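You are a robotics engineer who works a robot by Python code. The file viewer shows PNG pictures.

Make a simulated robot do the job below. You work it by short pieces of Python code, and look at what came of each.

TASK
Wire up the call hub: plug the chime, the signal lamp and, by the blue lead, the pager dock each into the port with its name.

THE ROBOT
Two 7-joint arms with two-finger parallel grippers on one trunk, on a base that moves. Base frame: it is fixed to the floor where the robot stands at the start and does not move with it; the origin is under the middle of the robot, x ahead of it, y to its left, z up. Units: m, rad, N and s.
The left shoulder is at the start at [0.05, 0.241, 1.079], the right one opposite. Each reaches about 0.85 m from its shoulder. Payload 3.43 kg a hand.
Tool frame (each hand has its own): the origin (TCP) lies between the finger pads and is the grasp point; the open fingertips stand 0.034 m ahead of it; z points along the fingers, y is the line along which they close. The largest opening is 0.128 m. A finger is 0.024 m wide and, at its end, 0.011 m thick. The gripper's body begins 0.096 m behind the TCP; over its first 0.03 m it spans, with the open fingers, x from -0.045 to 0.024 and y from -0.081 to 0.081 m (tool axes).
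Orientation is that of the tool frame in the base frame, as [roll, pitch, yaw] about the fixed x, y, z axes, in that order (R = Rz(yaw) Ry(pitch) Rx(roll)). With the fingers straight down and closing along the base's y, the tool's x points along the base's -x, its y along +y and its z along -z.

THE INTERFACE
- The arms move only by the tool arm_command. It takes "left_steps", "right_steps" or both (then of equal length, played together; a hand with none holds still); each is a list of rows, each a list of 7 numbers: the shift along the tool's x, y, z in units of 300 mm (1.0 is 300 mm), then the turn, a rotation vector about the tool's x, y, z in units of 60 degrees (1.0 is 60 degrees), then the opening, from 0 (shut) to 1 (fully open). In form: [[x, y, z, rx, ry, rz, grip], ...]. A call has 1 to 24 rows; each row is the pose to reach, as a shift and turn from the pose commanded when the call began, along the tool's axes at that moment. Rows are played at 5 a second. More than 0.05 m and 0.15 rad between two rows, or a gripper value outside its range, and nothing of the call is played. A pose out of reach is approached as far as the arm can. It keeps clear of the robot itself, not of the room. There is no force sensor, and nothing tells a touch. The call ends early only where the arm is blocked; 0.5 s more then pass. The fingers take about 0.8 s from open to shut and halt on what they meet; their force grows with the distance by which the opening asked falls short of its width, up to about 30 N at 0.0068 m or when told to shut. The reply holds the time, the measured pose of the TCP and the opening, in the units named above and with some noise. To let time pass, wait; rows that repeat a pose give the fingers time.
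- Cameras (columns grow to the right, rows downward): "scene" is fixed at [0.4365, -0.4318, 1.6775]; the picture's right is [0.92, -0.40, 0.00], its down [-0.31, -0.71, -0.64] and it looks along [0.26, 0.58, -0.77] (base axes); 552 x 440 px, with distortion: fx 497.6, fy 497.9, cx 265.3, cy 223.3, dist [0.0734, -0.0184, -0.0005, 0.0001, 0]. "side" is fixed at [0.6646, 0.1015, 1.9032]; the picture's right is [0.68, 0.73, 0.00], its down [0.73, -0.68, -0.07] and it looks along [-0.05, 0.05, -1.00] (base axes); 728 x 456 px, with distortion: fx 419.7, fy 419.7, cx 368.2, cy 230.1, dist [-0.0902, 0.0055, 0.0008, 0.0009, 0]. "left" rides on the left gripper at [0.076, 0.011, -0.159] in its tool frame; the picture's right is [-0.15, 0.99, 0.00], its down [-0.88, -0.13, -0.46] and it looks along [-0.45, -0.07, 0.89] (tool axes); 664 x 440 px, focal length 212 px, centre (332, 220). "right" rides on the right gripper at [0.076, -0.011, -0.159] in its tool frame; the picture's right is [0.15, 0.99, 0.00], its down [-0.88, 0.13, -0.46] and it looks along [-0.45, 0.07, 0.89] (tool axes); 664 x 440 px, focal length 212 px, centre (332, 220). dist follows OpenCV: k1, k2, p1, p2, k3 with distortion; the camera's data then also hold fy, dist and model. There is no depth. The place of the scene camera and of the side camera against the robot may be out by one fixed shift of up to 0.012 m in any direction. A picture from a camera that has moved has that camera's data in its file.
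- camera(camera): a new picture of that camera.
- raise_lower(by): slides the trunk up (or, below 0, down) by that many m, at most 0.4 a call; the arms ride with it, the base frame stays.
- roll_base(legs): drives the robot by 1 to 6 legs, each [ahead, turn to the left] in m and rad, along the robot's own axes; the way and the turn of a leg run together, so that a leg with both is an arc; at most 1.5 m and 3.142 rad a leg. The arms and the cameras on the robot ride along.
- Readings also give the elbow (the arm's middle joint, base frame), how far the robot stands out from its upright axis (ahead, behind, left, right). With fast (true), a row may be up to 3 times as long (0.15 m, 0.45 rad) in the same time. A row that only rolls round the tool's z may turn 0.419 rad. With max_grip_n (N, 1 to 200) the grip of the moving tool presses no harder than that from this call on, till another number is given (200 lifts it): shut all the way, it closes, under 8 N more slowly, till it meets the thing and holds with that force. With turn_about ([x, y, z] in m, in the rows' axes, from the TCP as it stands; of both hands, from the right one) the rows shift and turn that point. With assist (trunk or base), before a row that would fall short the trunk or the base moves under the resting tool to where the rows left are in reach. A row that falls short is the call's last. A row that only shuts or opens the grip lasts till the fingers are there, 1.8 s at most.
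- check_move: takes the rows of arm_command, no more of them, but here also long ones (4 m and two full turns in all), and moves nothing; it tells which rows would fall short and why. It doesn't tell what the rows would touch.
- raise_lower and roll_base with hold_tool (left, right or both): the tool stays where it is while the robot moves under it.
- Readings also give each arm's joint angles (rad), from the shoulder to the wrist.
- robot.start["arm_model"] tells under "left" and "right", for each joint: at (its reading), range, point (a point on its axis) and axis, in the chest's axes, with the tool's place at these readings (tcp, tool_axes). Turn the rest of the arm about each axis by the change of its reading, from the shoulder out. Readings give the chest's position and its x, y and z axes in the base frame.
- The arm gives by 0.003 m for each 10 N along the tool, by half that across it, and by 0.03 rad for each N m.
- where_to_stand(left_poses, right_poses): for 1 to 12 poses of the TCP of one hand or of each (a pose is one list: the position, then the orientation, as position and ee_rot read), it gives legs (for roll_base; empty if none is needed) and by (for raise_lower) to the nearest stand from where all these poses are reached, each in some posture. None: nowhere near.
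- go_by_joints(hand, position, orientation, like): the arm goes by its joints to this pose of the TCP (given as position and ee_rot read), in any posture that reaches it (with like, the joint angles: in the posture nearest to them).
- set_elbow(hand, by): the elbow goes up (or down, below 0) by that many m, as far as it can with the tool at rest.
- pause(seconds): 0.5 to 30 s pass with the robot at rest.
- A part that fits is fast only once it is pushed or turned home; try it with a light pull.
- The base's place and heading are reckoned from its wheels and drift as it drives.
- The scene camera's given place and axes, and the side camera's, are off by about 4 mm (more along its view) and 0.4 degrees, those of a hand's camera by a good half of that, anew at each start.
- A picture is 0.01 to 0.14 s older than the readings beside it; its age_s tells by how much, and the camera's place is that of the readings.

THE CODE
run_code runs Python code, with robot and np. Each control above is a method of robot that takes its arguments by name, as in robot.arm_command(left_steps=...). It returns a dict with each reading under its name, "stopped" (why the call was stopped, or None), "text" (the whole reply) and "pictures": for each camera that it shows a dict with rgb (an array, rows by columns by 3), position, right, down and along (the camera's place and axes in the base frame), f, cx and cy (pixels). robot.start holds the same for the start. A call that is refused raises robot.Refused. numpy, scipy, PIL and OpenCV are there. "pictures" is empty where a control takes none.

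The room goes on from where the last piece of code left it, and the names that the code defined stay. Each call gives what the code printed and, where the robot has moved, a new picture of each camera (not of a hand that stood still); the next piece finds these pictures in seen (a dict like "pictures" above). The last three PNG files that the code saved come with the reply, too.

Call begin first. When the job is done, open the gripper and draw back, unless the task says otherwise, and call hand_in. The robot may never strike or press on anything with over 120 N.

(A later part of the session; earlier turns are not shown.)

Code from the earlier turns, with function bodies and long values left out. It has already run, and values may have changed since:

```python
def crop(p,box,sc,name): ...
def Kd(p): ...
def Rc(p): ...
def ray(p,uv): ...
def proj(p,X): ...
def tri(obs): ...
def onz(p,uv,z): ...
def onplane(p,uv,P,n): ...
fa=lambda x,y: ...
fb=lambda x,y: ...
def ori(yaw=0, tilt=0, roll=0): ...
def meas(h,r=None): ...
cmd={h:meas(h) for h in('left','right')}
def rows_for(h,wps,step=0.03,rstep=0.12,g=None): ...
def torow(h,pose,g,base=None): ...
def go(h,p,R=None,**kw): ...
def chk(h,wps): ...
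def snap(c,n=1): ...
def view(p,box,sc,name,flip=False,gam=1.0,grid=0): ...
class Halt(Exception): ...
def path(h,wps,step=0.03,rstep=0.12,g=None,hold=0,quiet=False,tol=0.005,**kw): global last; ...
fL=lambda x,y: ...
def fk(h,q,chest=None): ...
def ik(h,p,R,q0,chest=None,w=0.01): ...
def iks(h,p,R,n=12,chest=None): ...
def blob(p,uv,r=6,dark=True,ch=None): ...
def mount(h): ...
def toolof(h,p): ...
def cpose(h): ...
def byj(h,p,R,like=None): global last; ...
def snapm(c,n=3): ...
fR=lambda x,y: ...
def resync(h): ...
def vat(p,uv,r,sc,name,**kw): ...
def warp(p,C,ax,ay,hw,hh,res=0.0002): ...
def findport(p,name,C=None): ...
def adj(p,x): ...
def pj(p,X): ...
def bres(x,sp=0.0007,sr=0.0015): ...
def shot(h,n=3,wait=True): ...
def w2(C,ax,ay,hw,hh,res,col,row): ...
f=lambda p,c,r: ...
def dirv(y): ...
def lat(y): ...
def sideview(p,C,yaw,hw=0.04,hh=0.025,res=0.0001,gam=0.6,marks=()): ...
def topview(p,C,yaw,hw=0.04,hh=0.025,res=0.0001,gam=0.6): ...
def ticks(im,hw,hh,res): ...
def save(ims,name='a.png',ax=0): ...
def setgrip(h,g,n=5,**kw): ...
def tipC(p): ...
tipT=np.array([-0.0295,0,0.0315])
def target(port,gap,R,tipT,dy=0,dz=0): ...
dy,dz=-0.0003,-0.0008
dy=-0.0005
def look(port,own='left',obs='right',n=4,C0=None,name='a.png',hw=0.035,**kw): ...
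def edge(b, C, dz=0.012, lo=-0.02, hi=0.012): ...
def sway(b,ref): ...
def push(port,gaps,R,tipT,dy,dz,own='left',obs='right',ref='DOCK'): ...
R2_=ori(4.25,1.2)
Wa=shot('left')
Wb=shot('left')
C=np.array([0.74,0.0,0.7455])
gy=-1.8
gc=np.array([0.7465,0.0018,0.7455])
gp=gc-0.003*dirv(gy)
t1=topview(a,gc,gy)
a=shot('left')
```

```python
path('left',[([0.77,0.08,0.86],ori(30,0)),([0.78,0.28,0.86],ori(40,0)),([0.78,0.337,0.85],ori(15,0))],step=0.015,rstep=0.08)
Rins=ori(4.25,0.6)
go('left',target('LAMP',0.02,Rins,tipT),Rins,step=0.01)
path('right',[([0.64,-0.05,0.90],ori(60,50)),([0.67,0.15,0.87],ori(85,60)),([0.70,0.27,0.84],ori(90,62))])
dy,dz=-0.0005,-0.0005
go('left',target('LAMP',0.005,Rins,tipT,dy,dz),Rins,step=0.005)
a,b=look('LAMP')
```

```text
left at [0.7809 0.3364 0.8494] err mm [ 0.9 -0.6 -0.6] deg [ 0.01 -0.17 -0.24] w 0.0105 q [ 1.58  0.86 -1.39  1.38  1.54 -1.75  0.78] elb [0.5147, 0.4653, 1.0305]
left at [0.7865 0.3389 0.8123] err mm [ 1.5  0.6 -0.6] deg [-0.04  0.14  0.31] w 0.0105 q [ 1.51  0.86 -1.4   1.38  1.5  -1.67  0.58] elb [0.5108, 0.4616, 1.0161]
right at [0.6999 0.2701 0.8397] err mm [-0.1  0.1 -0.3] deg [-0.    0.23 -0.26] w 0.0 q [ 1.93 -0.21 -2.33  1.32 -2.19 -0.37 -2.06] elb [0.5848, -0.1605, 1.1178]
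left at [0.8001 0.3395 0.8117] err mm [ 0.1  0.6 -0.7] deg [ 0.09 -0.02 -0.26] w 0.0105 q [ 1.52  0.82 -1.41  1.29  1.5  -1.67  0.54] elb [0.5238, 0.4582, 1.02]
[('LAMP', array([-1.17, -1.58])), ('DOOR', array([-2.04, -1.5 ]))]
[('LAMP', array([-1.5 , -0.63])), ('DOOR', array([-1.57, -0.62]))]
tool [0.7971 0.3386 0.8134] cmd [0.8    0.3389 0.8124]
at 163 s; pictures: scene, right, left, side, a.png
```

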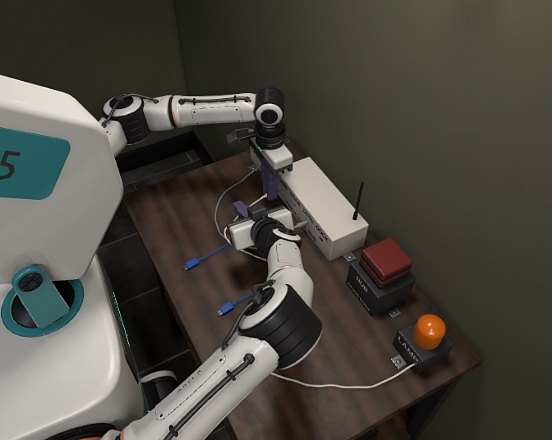

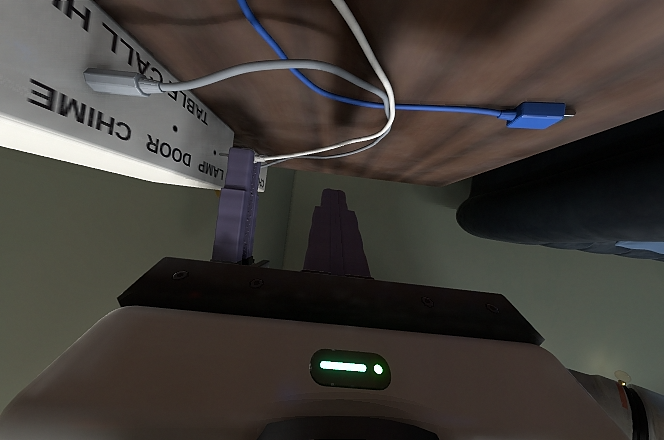

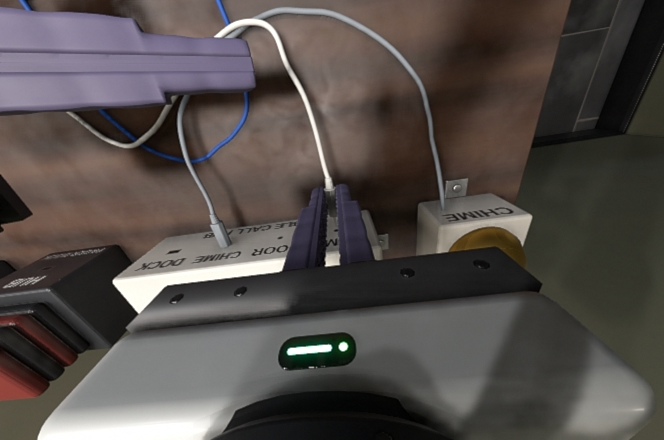

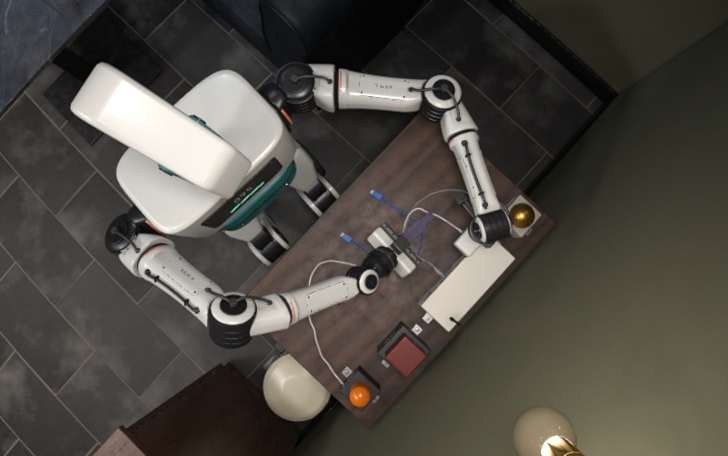

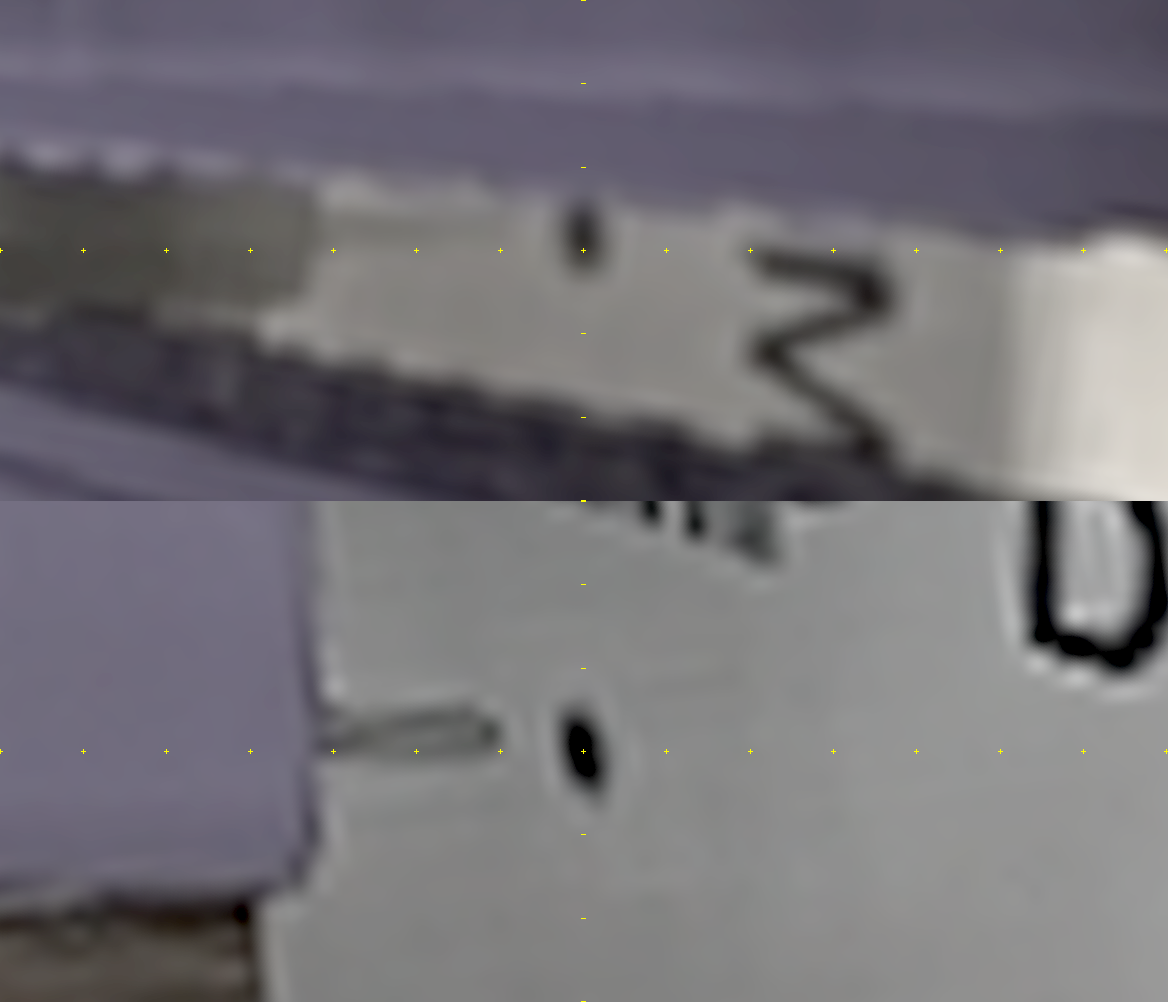

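```python
dy,dz=-0.0010,-0.0014
go('left',target('LAMP',0.0025,Rins,tipT,dy,dz),Rins,step=0.002,hold=2)
a,b=look('LAMP')
```

```text
left at [0.8022 0.3379 0.8109] err mm [-0.3 -0.7 -0.6] deg [ 0.1  -0.08 -0.32] w 0.0105 q [ 1.52  0.81 -1.41  1.28  1.5  -1.67  0.53] elb [0.5246, 0.4538, 1.0176]
[('LAMP', array([-0.05, -0.34])), ('DOOR', array([ 0.73, -0.47]))]
[('LAMP', array([-1.53, -0.6 ])), ('DOOR', array([-1.59, -0.57]))]
tool [0.8012 0.3393 0.811 ] cmd [0.8025 0.3386 0.8115]
at 165 s; pictures: scene, side, a.png
```

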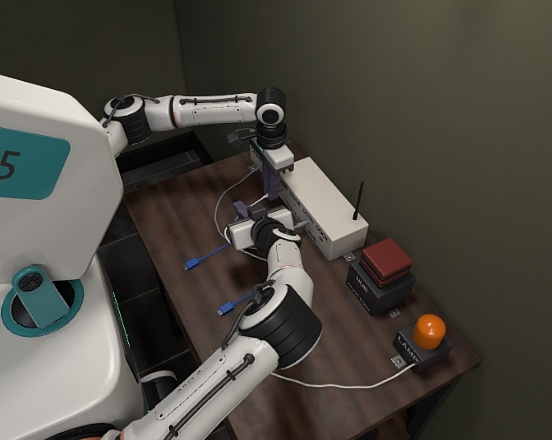

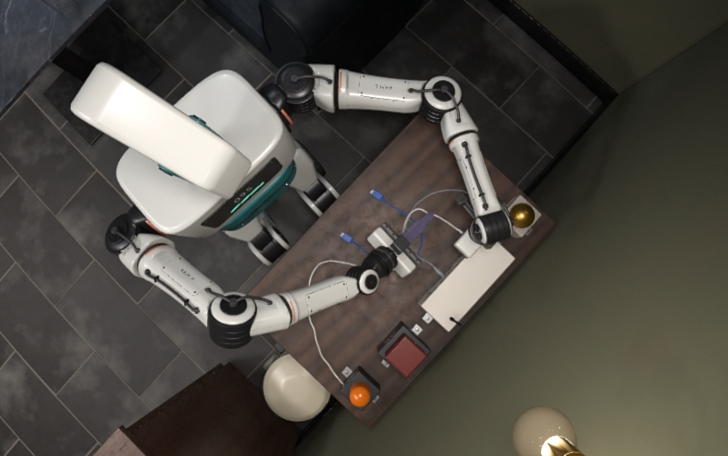

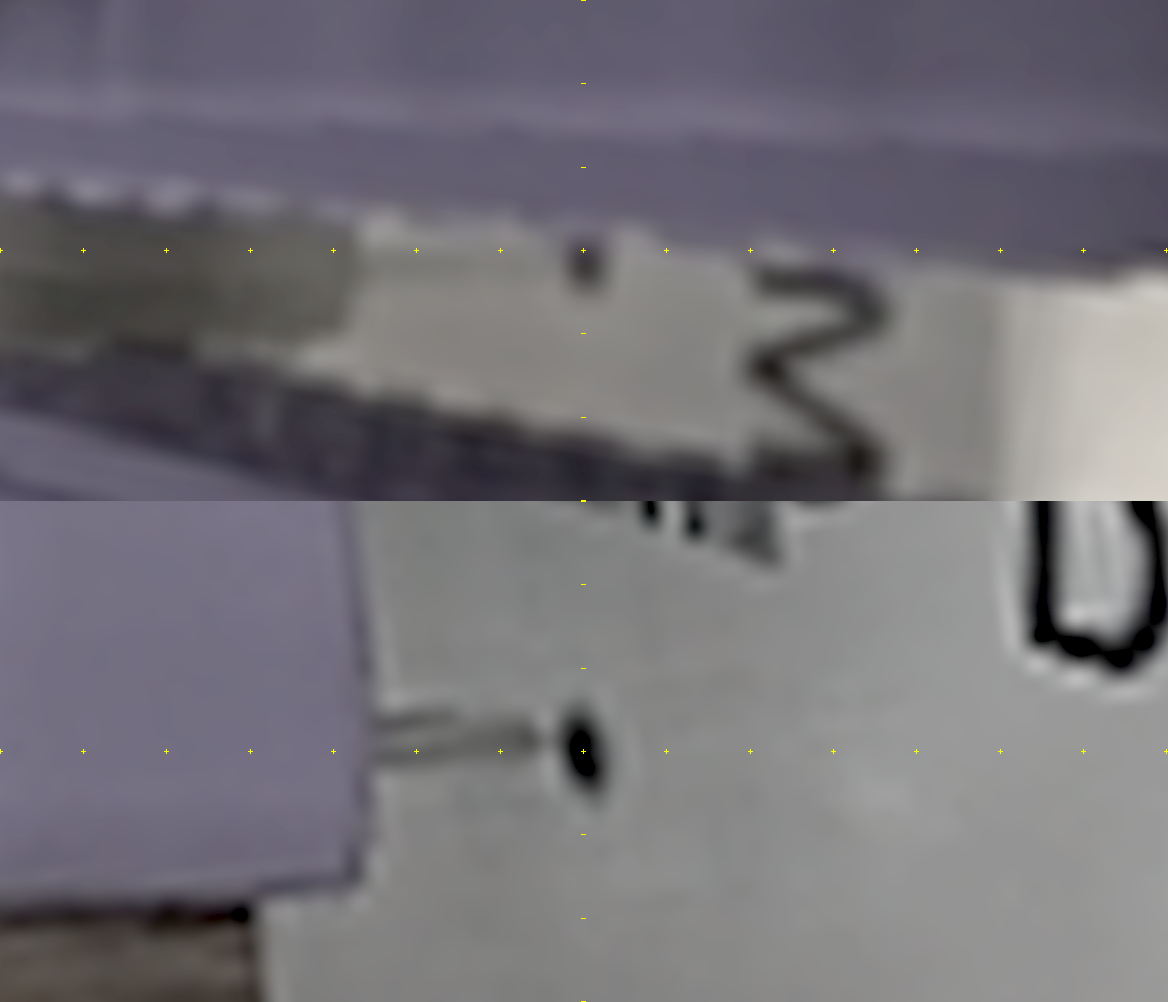

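```python
dy,dz=-0.0008,-0.0020
go('left',target('LAMP',0.0015,Rins,tipT,dy,dz),Rins,step=0.002,hold=2)
a,b=look('LAMP',name='b.png')
go('left',target('LAMP',-0.004,Rins,tipT,dy,dz),Rins,step=0.001,hold=1)
a,b=look('LAMP')
```

```text
left at [0.8039 0.339  0.8106] err mm [ 0.4  0.2 -0.3] deg [ 0.1  -0.08 -0.32] w 0.0105 q [ 1.52  0.8  -1.41  1.27  1.5  -1.67  0.53] elb [0.5247, 0.4517, 1.0161]
[('LAMP', array([-0.52,  0.02])), ('DOOR', array([ 0.15, -0.02]))]
[('LAMP', array([-1.56, -0.63])), ('DOOR', array([-1.65, -0.57]))]
tool [0.8027 0.3391 0.8103] cmd [0.8035 0.3388 0.8109]
left at [0.8076 0.3401 0.8123] err mm [-1.4  0.9  1.4] deg [ 0.09 -0.02 -0.26] w 0.0105 q [ 1.52  0.78 -1.41  1.24  1.49 -1.67  0.51] elb [0.5285, 0.4477, 1.0206]
[('DOOR', array([-0.  ,  0.11]))]
[('DOOR', array([-1.6, -0.6]))]
tool [0.8072 0.3397 0.8113] cmd [0.809  0.3392 0.8109]
at 168 s; pictures: scene, left, side, b.png, a.png
```

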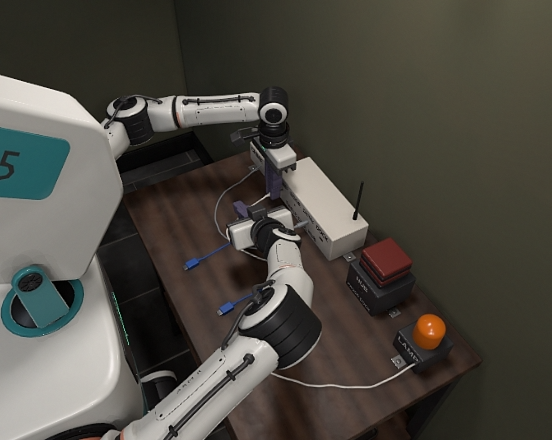

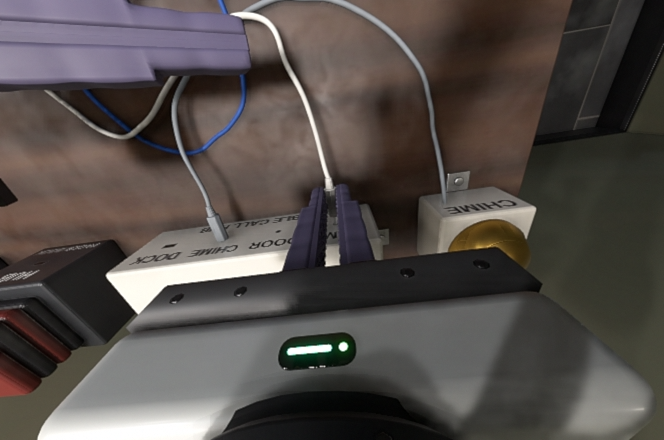

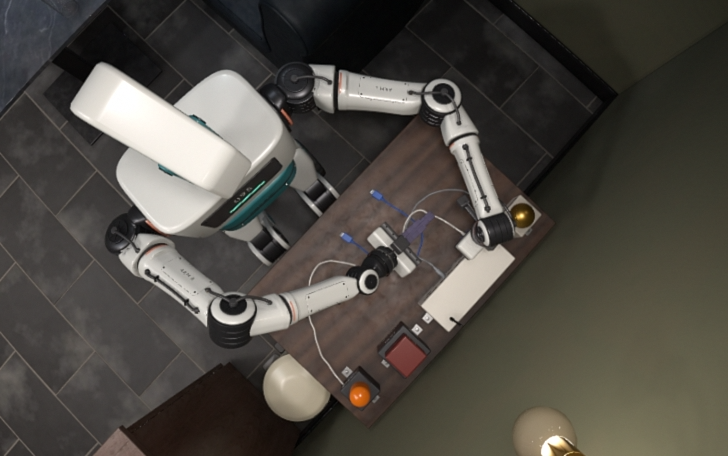

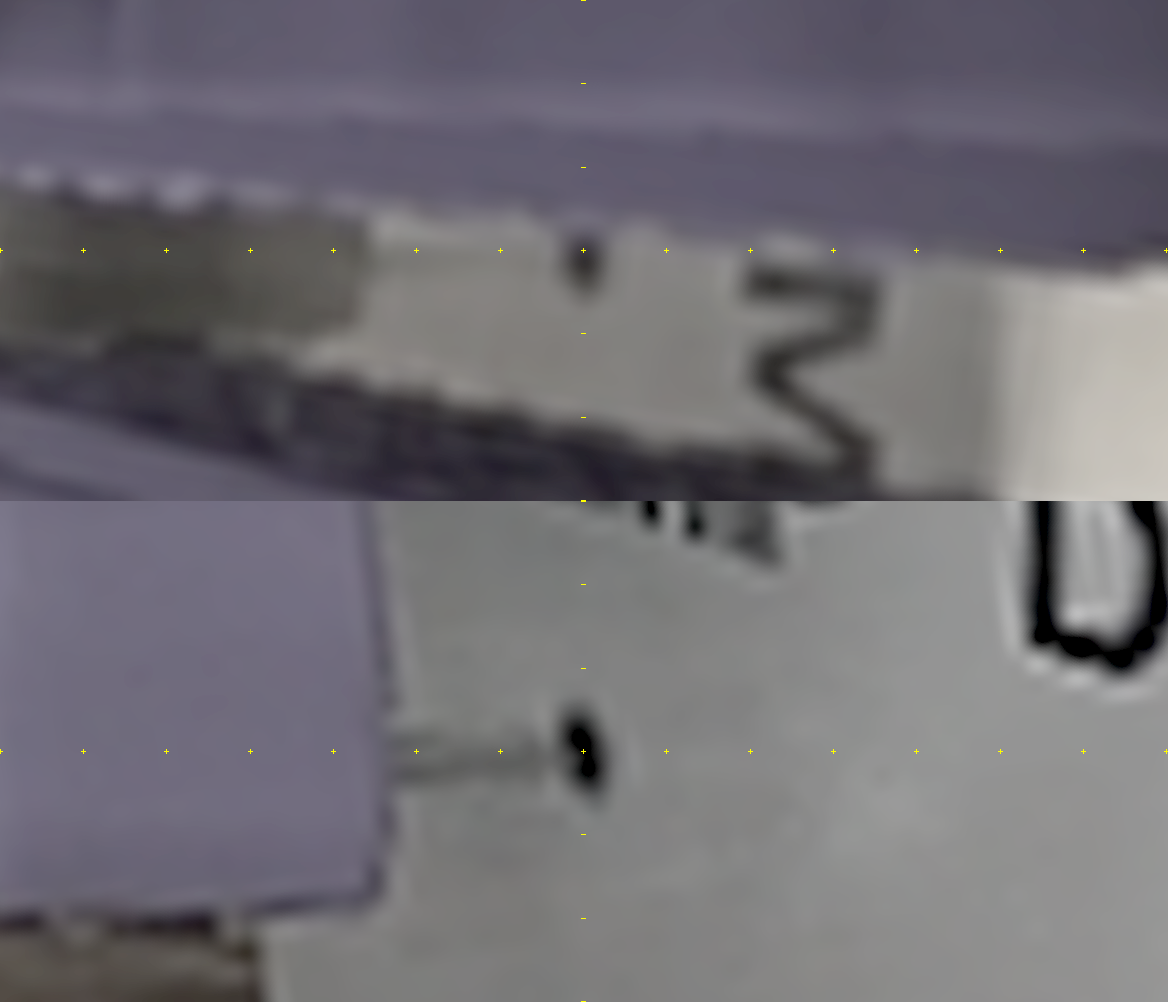

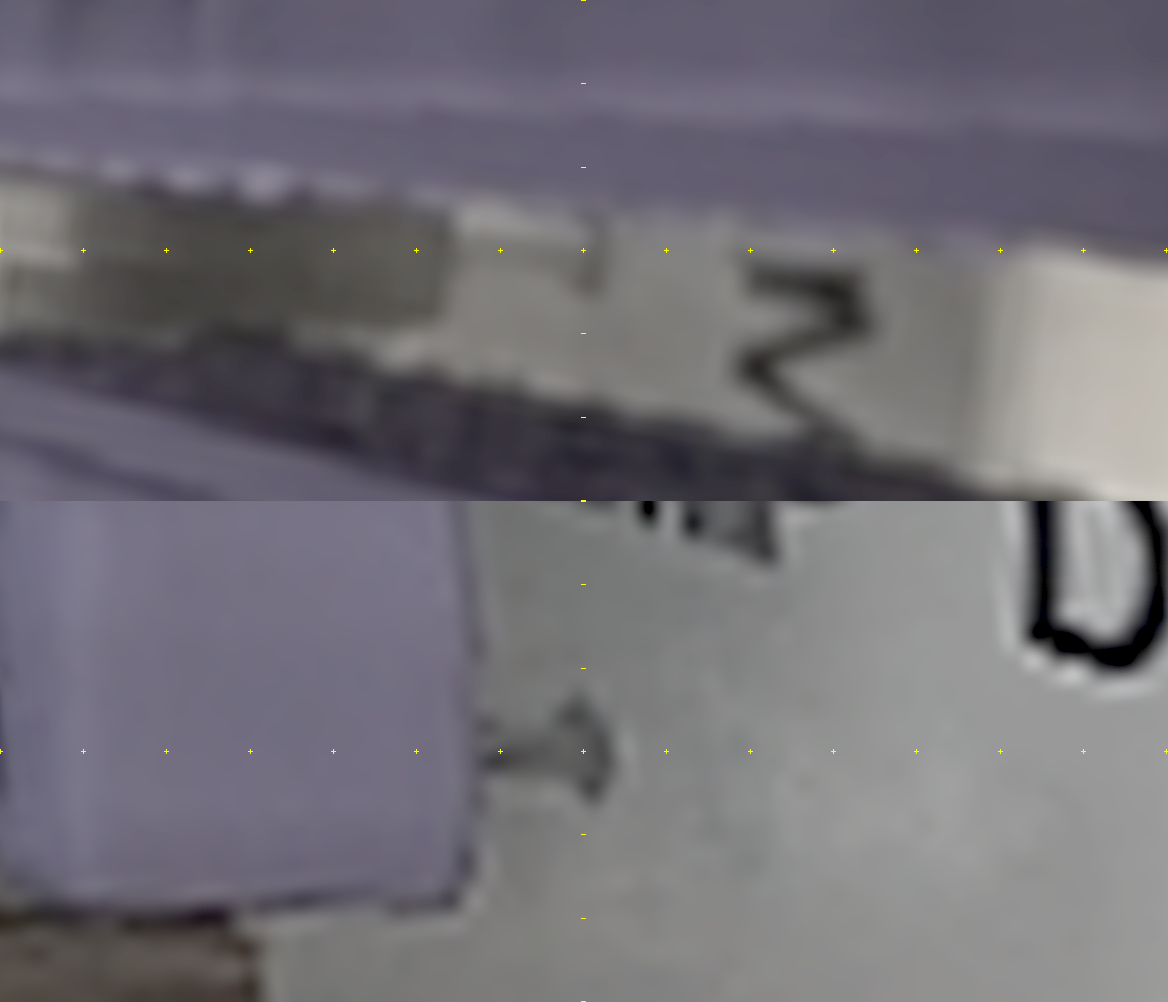

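```python
dz=-0.0017
push('LAMP',[-7,-10],Rins,tipT,dy,dz,ref='DOOR')
R2_=ori(4.25,1.0)
push('LAMP',[-13,-15,-17,-18.5,-20],R2_,tipT,dy,dz,ref='DOOR')
a,b=look('LAMP')
```

```text
gap -7 edge -3.2 sway 1.39 true -4.59 dev [-2.1  0.8  1.3] [-1.   0.1 -0.5] [ 0.14  0.23 -0.07] 0.0105
gap -10 edge -0.85 sway 1.31 true -2.16 dev [-2.8  1.5 -0.4] [-1.8  0.1  0.5] [ 0.05  0.4  -0.27] 0.0105
gap -13 edge 0.75 sway 1.49 true -0.74 dev [-3.5 -0.9  0. ] [-3.5  0.5 -1.5] [ 0.18  0.6  -0.16] 0.0105
gap -15 edge 1.35 sway 1.46 true -0.11 dev [-5.   0.8  0.8] [-3.3  0.  -1.1] [ 0.2   0.74 -0.16] 0.0105
gap -17 edge 7.05 sway 3.64 true 3.41 dev [-5.2  0.9  0.4] [-3.4  0.1  0.1] [ 0.19  0.62 -0.18] 0.0105
gap -18.5 edge 7.5 sway 3.62 true 3.88 dev [-5.8  1.4  0.7] [-3.5 -0.8  0.3] [ 0.21  0.85 -0.08] 0.0105
gap -20 edge 7.6 sway 3.59 true 4.01 dev [-6.7  1.2 -0.4] [-4.8 -0.9  0.4] [ 0.15  1.17 -0.32] 0.0105
[('DOOR', array([ 0.3 , -1.61]))]
[('DOOR', array([-4.59,  0.06]))]
tool [0.818  0.3411 0.8105] cmd [0.8247 0.3404 0.811 ]
at 178 s; pictures: scene, left, side, a.png
```

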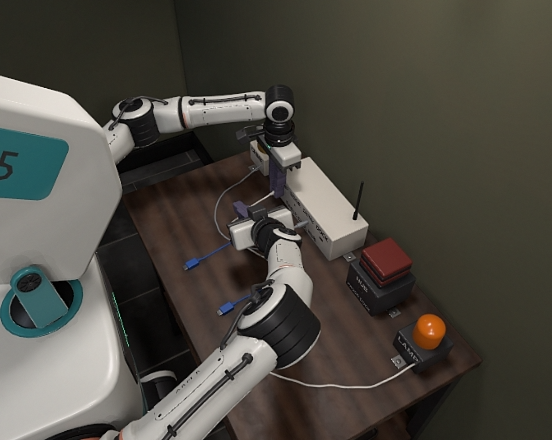

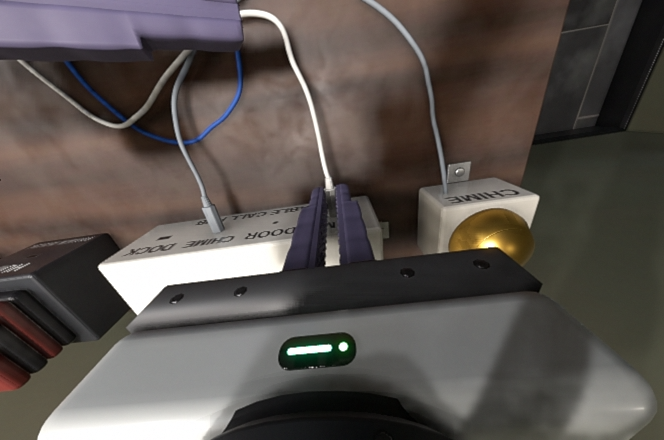

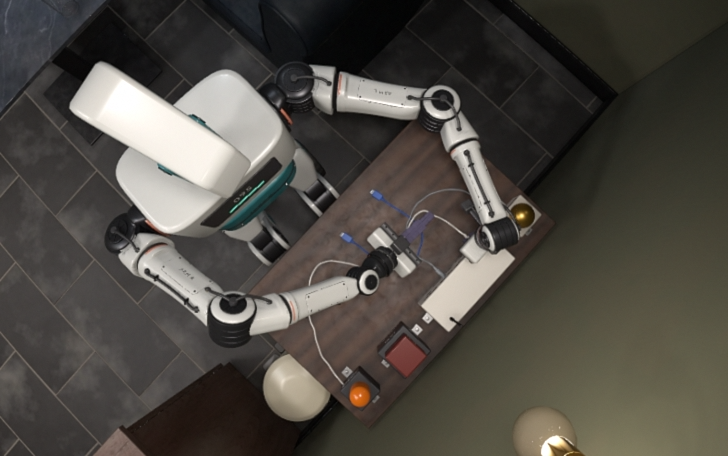

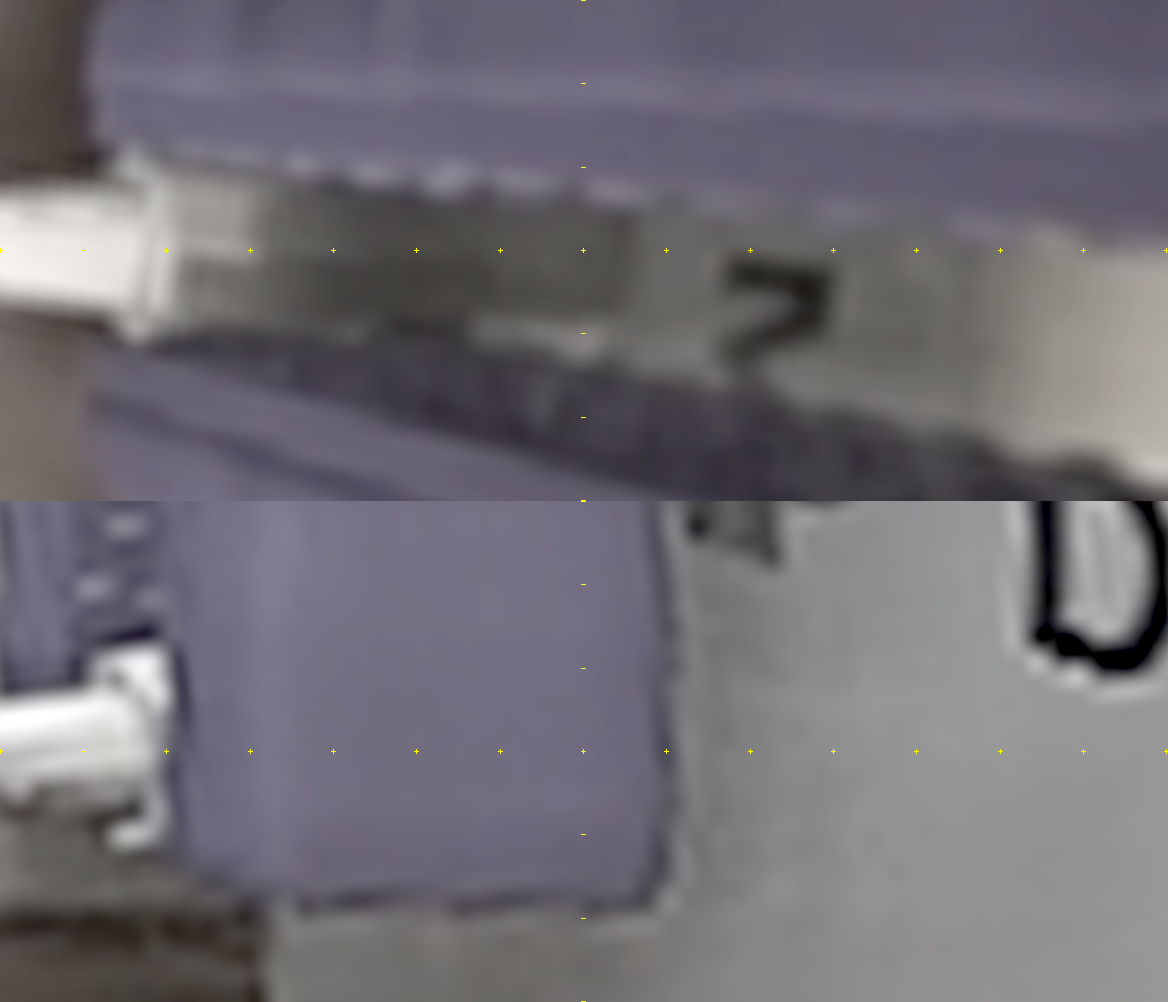

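```python
push('LAMP',[-16,-14,-13,-17.5,-14.5],R2_,tipT,dy,dz,ref='DOOR')
setgrip('left',0.25,3)
go('left',cmd['left'][0]+[-0.004,0,0.055],None,step=0.01)
a,b=look('LAMP',hw=0.05)
```

```text
gap -16 edge 7.4 sway 3.61 true 3.79 dev [-1.5  1.   0.4] [-1.1 -0.8  0.2] [ 0.15  0.37 -0.16] 0.0105
gap -14 edge 7.45 sway 3.64 true 3.81 dev [-1.   0.5  0.4] [ 0.6 -0.8  0. ] [ 0.06 -0.02 -0.11] 0.0105
gap -13 edge 7.35 sway 3.63 true 3.72 dev [ 0.6  0.3 -0.8] [ 1.5 -0.9 -0.1] [ 0.28 -0.12 -0.09] 0.0105
gap -17.5 edge 7.45 sway 3.64 true 3.81 dev [-4.7  0.6  1.2] [-2.7 -0.9  0.2] [0.23 0.59 0.01] 0.0105
gap -14.5 edge 7.3 sway 3.54 true 3.76 dev [-0.4  0.3 -0. ] [ 0.1 -0.9  0. ] [ 0.13  0.13 -0.12] 0.0105
left at [0.8204 0.3399 0.8103] err mm [ 1.1 -0.1 -0.7] deg [ 0.26  0.1  -0.14] w 0.0325 q [ 1.52  0.75 -1.41  1.18  1.48 -1.66  0.49] elb [0.5343, 0.44, 1.0153]
left at [0.8166 0.3404 0.8654] err mm [ 1.3  0.4 -0.6] deg [ 0.2   0.1  -0.14] w 0.0325 q [ 1.58  0.75 -1.35  1.19  1.48 -1.77  0.49] elb [0.5353, 0.4411, 1.0456]
[('DOOR', array([-0.2 , -0.17]))]
[('DOOR', array([-4.54,  0.05]))]
tool [0.814  0.3398 0.8677] cmd [0.8153 0.34   0.866 ]
at 189 s; pictures: scene, left, side, a.png
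```

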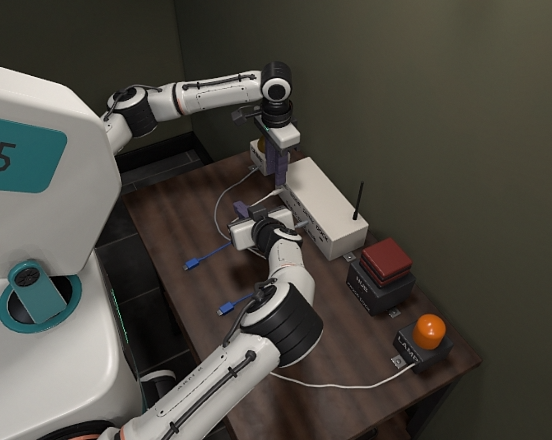

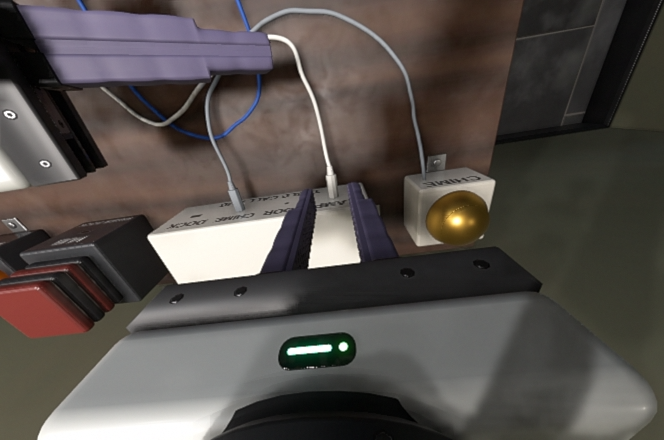

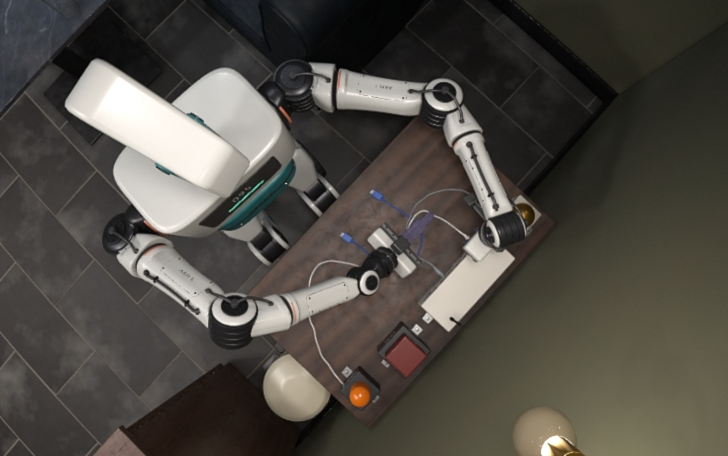

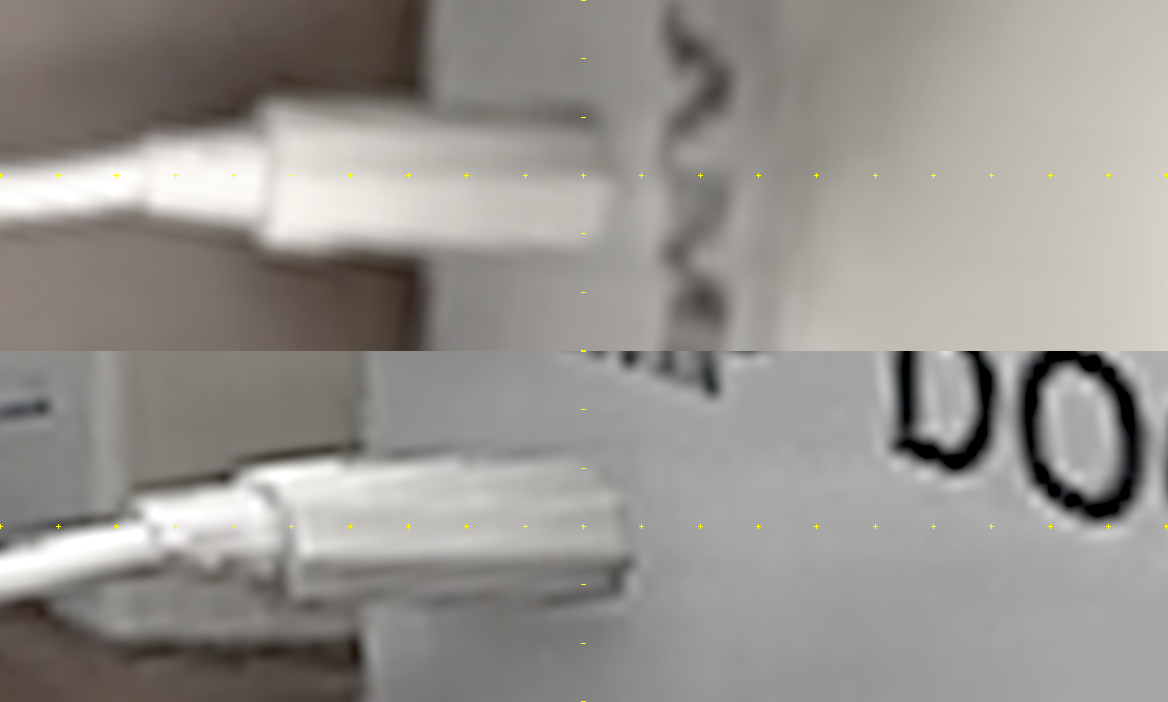

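```python
go('left',[0.72,0.42,0.95],ori(4,0))
path('right',[([0.68,0.22,0.90],ori(85,60)),([0.66,0.0,0.92],ori(50,40)),([0.64,-0.10,0.92],ori(10,10))])
Sd=snapm('side',4);view(Sd,(230,90,570,440),3,'a.png',gam=0.8)
o=iks('left',[0.56,0.245,0.777],ori(190,0),20)
o=iks('right',[0.59,0.10,0.777],ori(190,0),20)
```

```text
left at [0.7214 0.4196 0.9497] err mm [ 1.4 -0.4 -0.3] deg [-0.26 -0.08  0.1 ] w 0.0325 q [ 1.8   1.08 -1.4   1.44  1.64 -1.95  0.46] elb [0.4556, 0.5055, 1.0707]
right at [ 0.6396 -0.0993  0.9199] err mm [-0.4  0.7 -0.1] deg [ 0.19  0.06 -0.13] w 0.0 q [ 2.52  0.45 -2.22  2.06 -1.    1.06 -2.07] elb [0.4722, -0.3563, 1.2617]
   [-0.78  2.24  0.57  2.38  1.68 -1.03 -1.76] margin 0.13 elbow [0.45 0.48 1.17]
   [-0.77  2.25  0.56  2.38 -1.45  1.02  1.38] margin 0.13 elbow [0.45 0.48 1.17]
   [ 1.55  1.17 -1.65  2.38  1.5  -1.51 -1.75] margin 0.13 elbow [0.44 0.52 1.03]
   [ 1.57  1.17 -1.67  2.38 -1.64  1.51  1.39] margin 0.13 elbow [0.44 0.52 1.03]
   [ 1.64 -0.07 -1.7   1.62  1.63 -1.43 -1.63] margin 0.33 elbow [ 0.6  -0.2   1.05]
   [ 1.69 -0.08 -1.75  1.62 -1.46  1.38  1.51] margin 0.32 elbow [ 0.6  -0.2   1.07]
at 195 s; pictures: scene, right, left, side, a.png
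```

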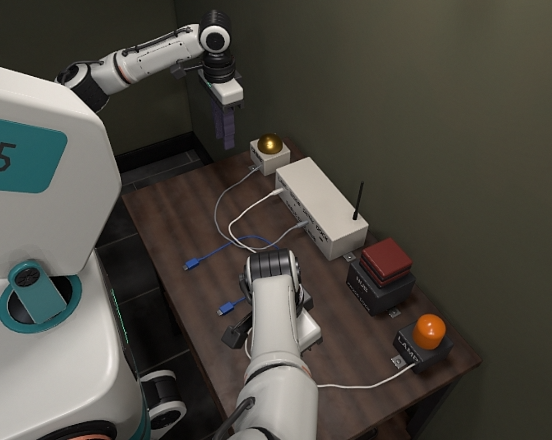

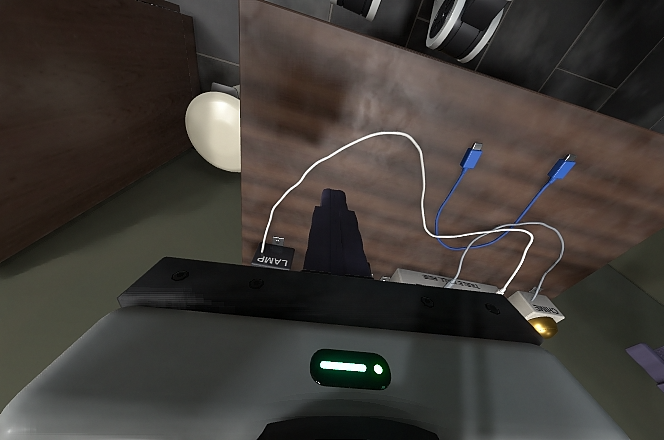

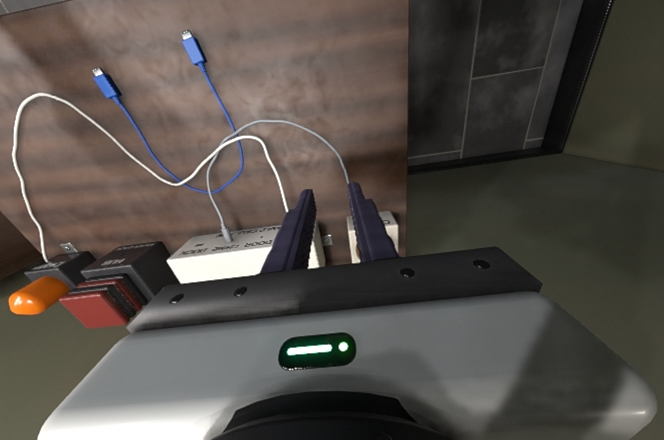

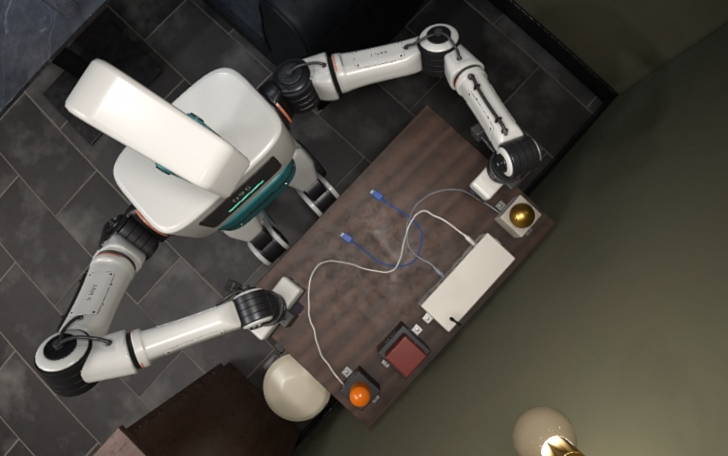

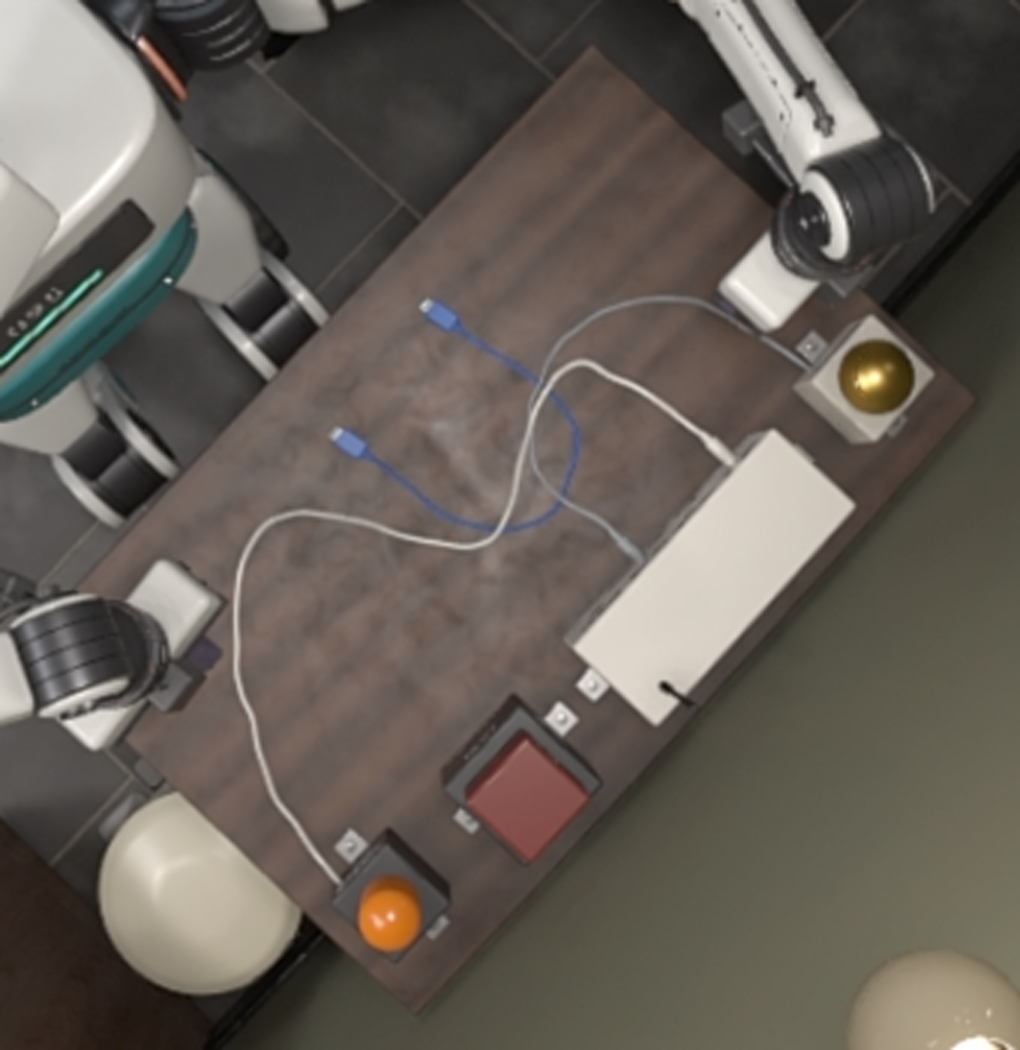

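```python
go('left',[0.66,0.34,0.98],ori(60,0),g=0.5)
o=iks('left',[0.66,0.34,0.98],ori(100,0),16)
q=[q for q,m in o if q[0]>1 and q[4]<0 and q[1]>0][0]
try: byj('left',[0.66,0.34,0.98],ori(100,0),like=q)
except robot.Refused as e: print('refused',e)
```

```text
left at [0.6609 0.3397 0.9806] err mm [ 0.9 -0.3  0.6] deg [-0.05 -0.21  0.19] w 0.0646 q [ 1.96  1.1  -1.49  1.78  1.85 -1.95  1.78] elb [0.4416, 0.5117, 1.0971]
   [-0.43  2.23  0.64  1.77  2.17 -1.55  2.29] margin 0.34 elbow [0.39 0.48 1.21]
   [-0.41  2.24  0.61  1.77 -0.96  1.54 -0.86] margin 0.32 elbow [0.39 0.48 1.21]
   [ 2.24  1.09 -1.84  1.77  1.93 -1.83  2.43] margin 0.18 elbow [0.43 0.51 1.13]
   [ 2.23  1.09 -1.83  1.77 -1.21  1.83 -0.71] margin 0.17 elbow [0.43 0.51 1.13]
   [ 2.69 -0.33  2.47  1.77  0.56  1.24 -2.14] margin 0.07 elbow [0.44 0.15 1.3 ]
   [ 2.63 -0.4   2.38  1.77 -2.49 -1.29  0.92] margin 0.0 elbow [0.45 0.13 1.28]
None [0.6598 0.3393 0.9794] [2.213, 1.091, -1.801, 1.768, -1.21, 1.845, -0.705] [0.4271, 0.5092, 1.1286] [0.2483, 0.0018, 1.0352]
at 203 s; pictures: scene, left, side
```

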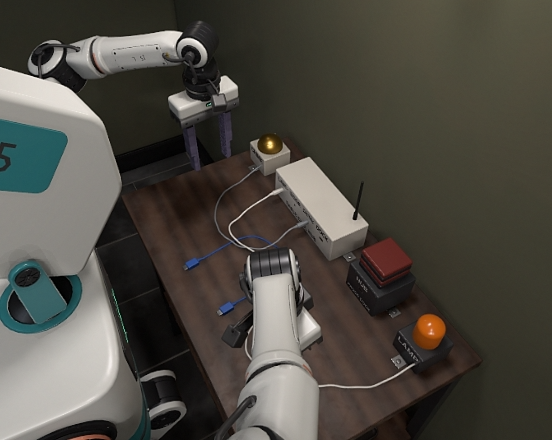

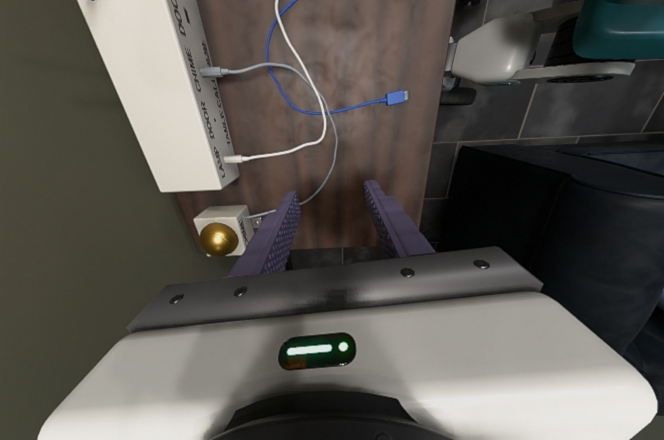

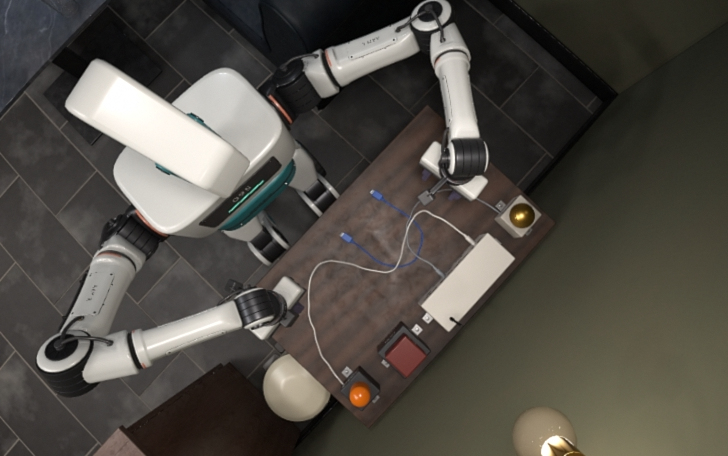

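```python
Wp=[([0.60,0.29,0.90],ori(150,0)),([0.565,0.245,0.82],ori(195,0))]
r=chk('left',Wp+[([0.555,0.243,0.777],ori(195,0))])
path('left',Wp[:1]);Ba=shot('left')
path('left',Wp[1:]);Bb=shot('left')
C=np.array([0.556,0.243,0.7485])
save([topview(Ba,C,195),topview(Bb,C,195)])
```

```text
every row is in reach
left at [0.5991 0.2902 0.8996] err mm [-0.9  0.2 -0.4] deg [-0.03  0.02 -0.02] w 0.0646 q [ 2.17  1.18 -1.89  2.16 -1.26  1.64  0.43] elb [0.4104, 0.5246, 1.107]
left at [0.5641 0.2459 0.8204] err mm [-0.9  0.9  0.4] deg [-0.15 -0.22  0.3 ] w 0.0646 q [ 2.08  1.11 -2.03  2.37 -1.42  1.41  1.45] elb [0.4345, 0.5119, 1.1006]
at 208 s; pictures: scene, left, side, a.png
```

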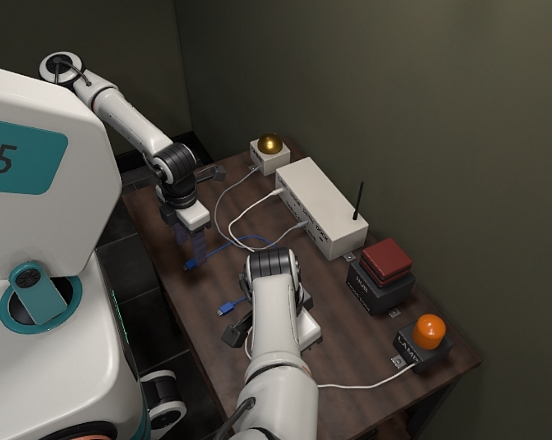

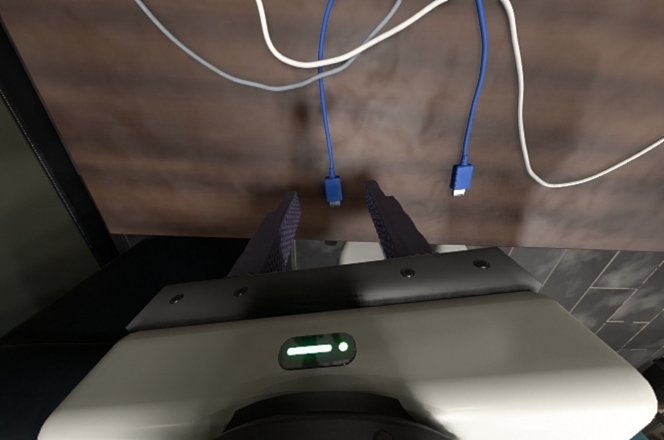

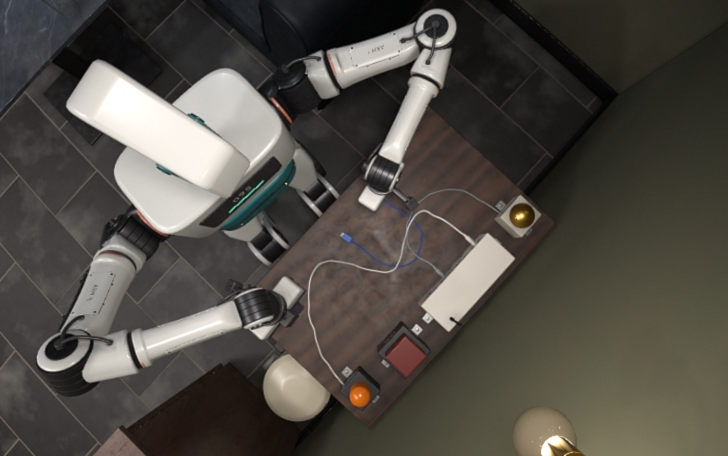

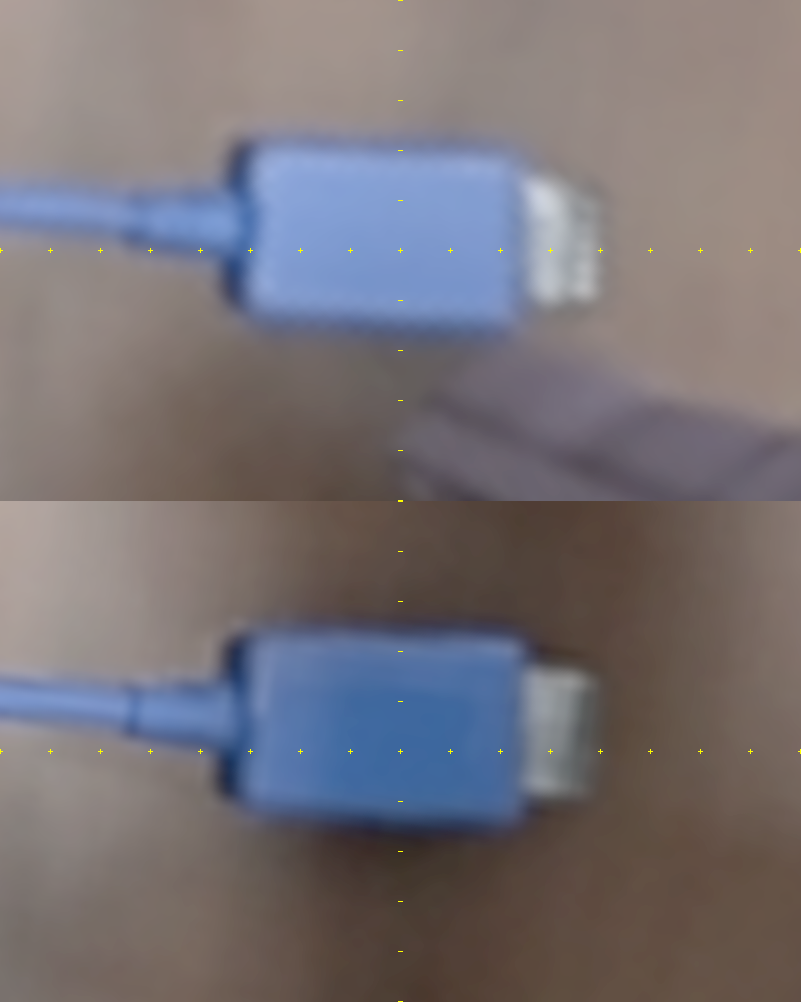

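```python
gy=193.7;gc=C-0.0022*dirv(195)+0.0023*lat(195);gp=gc-0.003*dirv(gy);print(gc)
go('left',[gp[0],gp[1],0.80],ori(gy,0),g=0.32,hold=2)
go('left',[gp[0],gp[1],0.7765],None,step=0.006)
a=shot('left');t1=topview(a,gc,gy)
save([t1])
```

```text
[0.5587 0.2413 0.7485]
left at [0.5615 0.2416 0.8004] err mm [-0.1 -0.5  0.4] deg [ 0.19  0.1  -0.01] w 0.0404 q [ 2.05  1.09 -2.08  2.38 -1.48  1.36  1.46] elb [0.4408, 0.5105, 1.0946]
left at [0.5623 0.2423 0.776 ] err mm [ 0.7  0.2 -0.5] deg [ 0.1  -0.03 -0.01] w 0.0404 q [ 1.99  1.08 -2.12  2.38 -1.56  1.32  1.47] elb [0.4461, 0.5084, 1.0917]
at 211 s; pictures: scene, left, side, a.png
```

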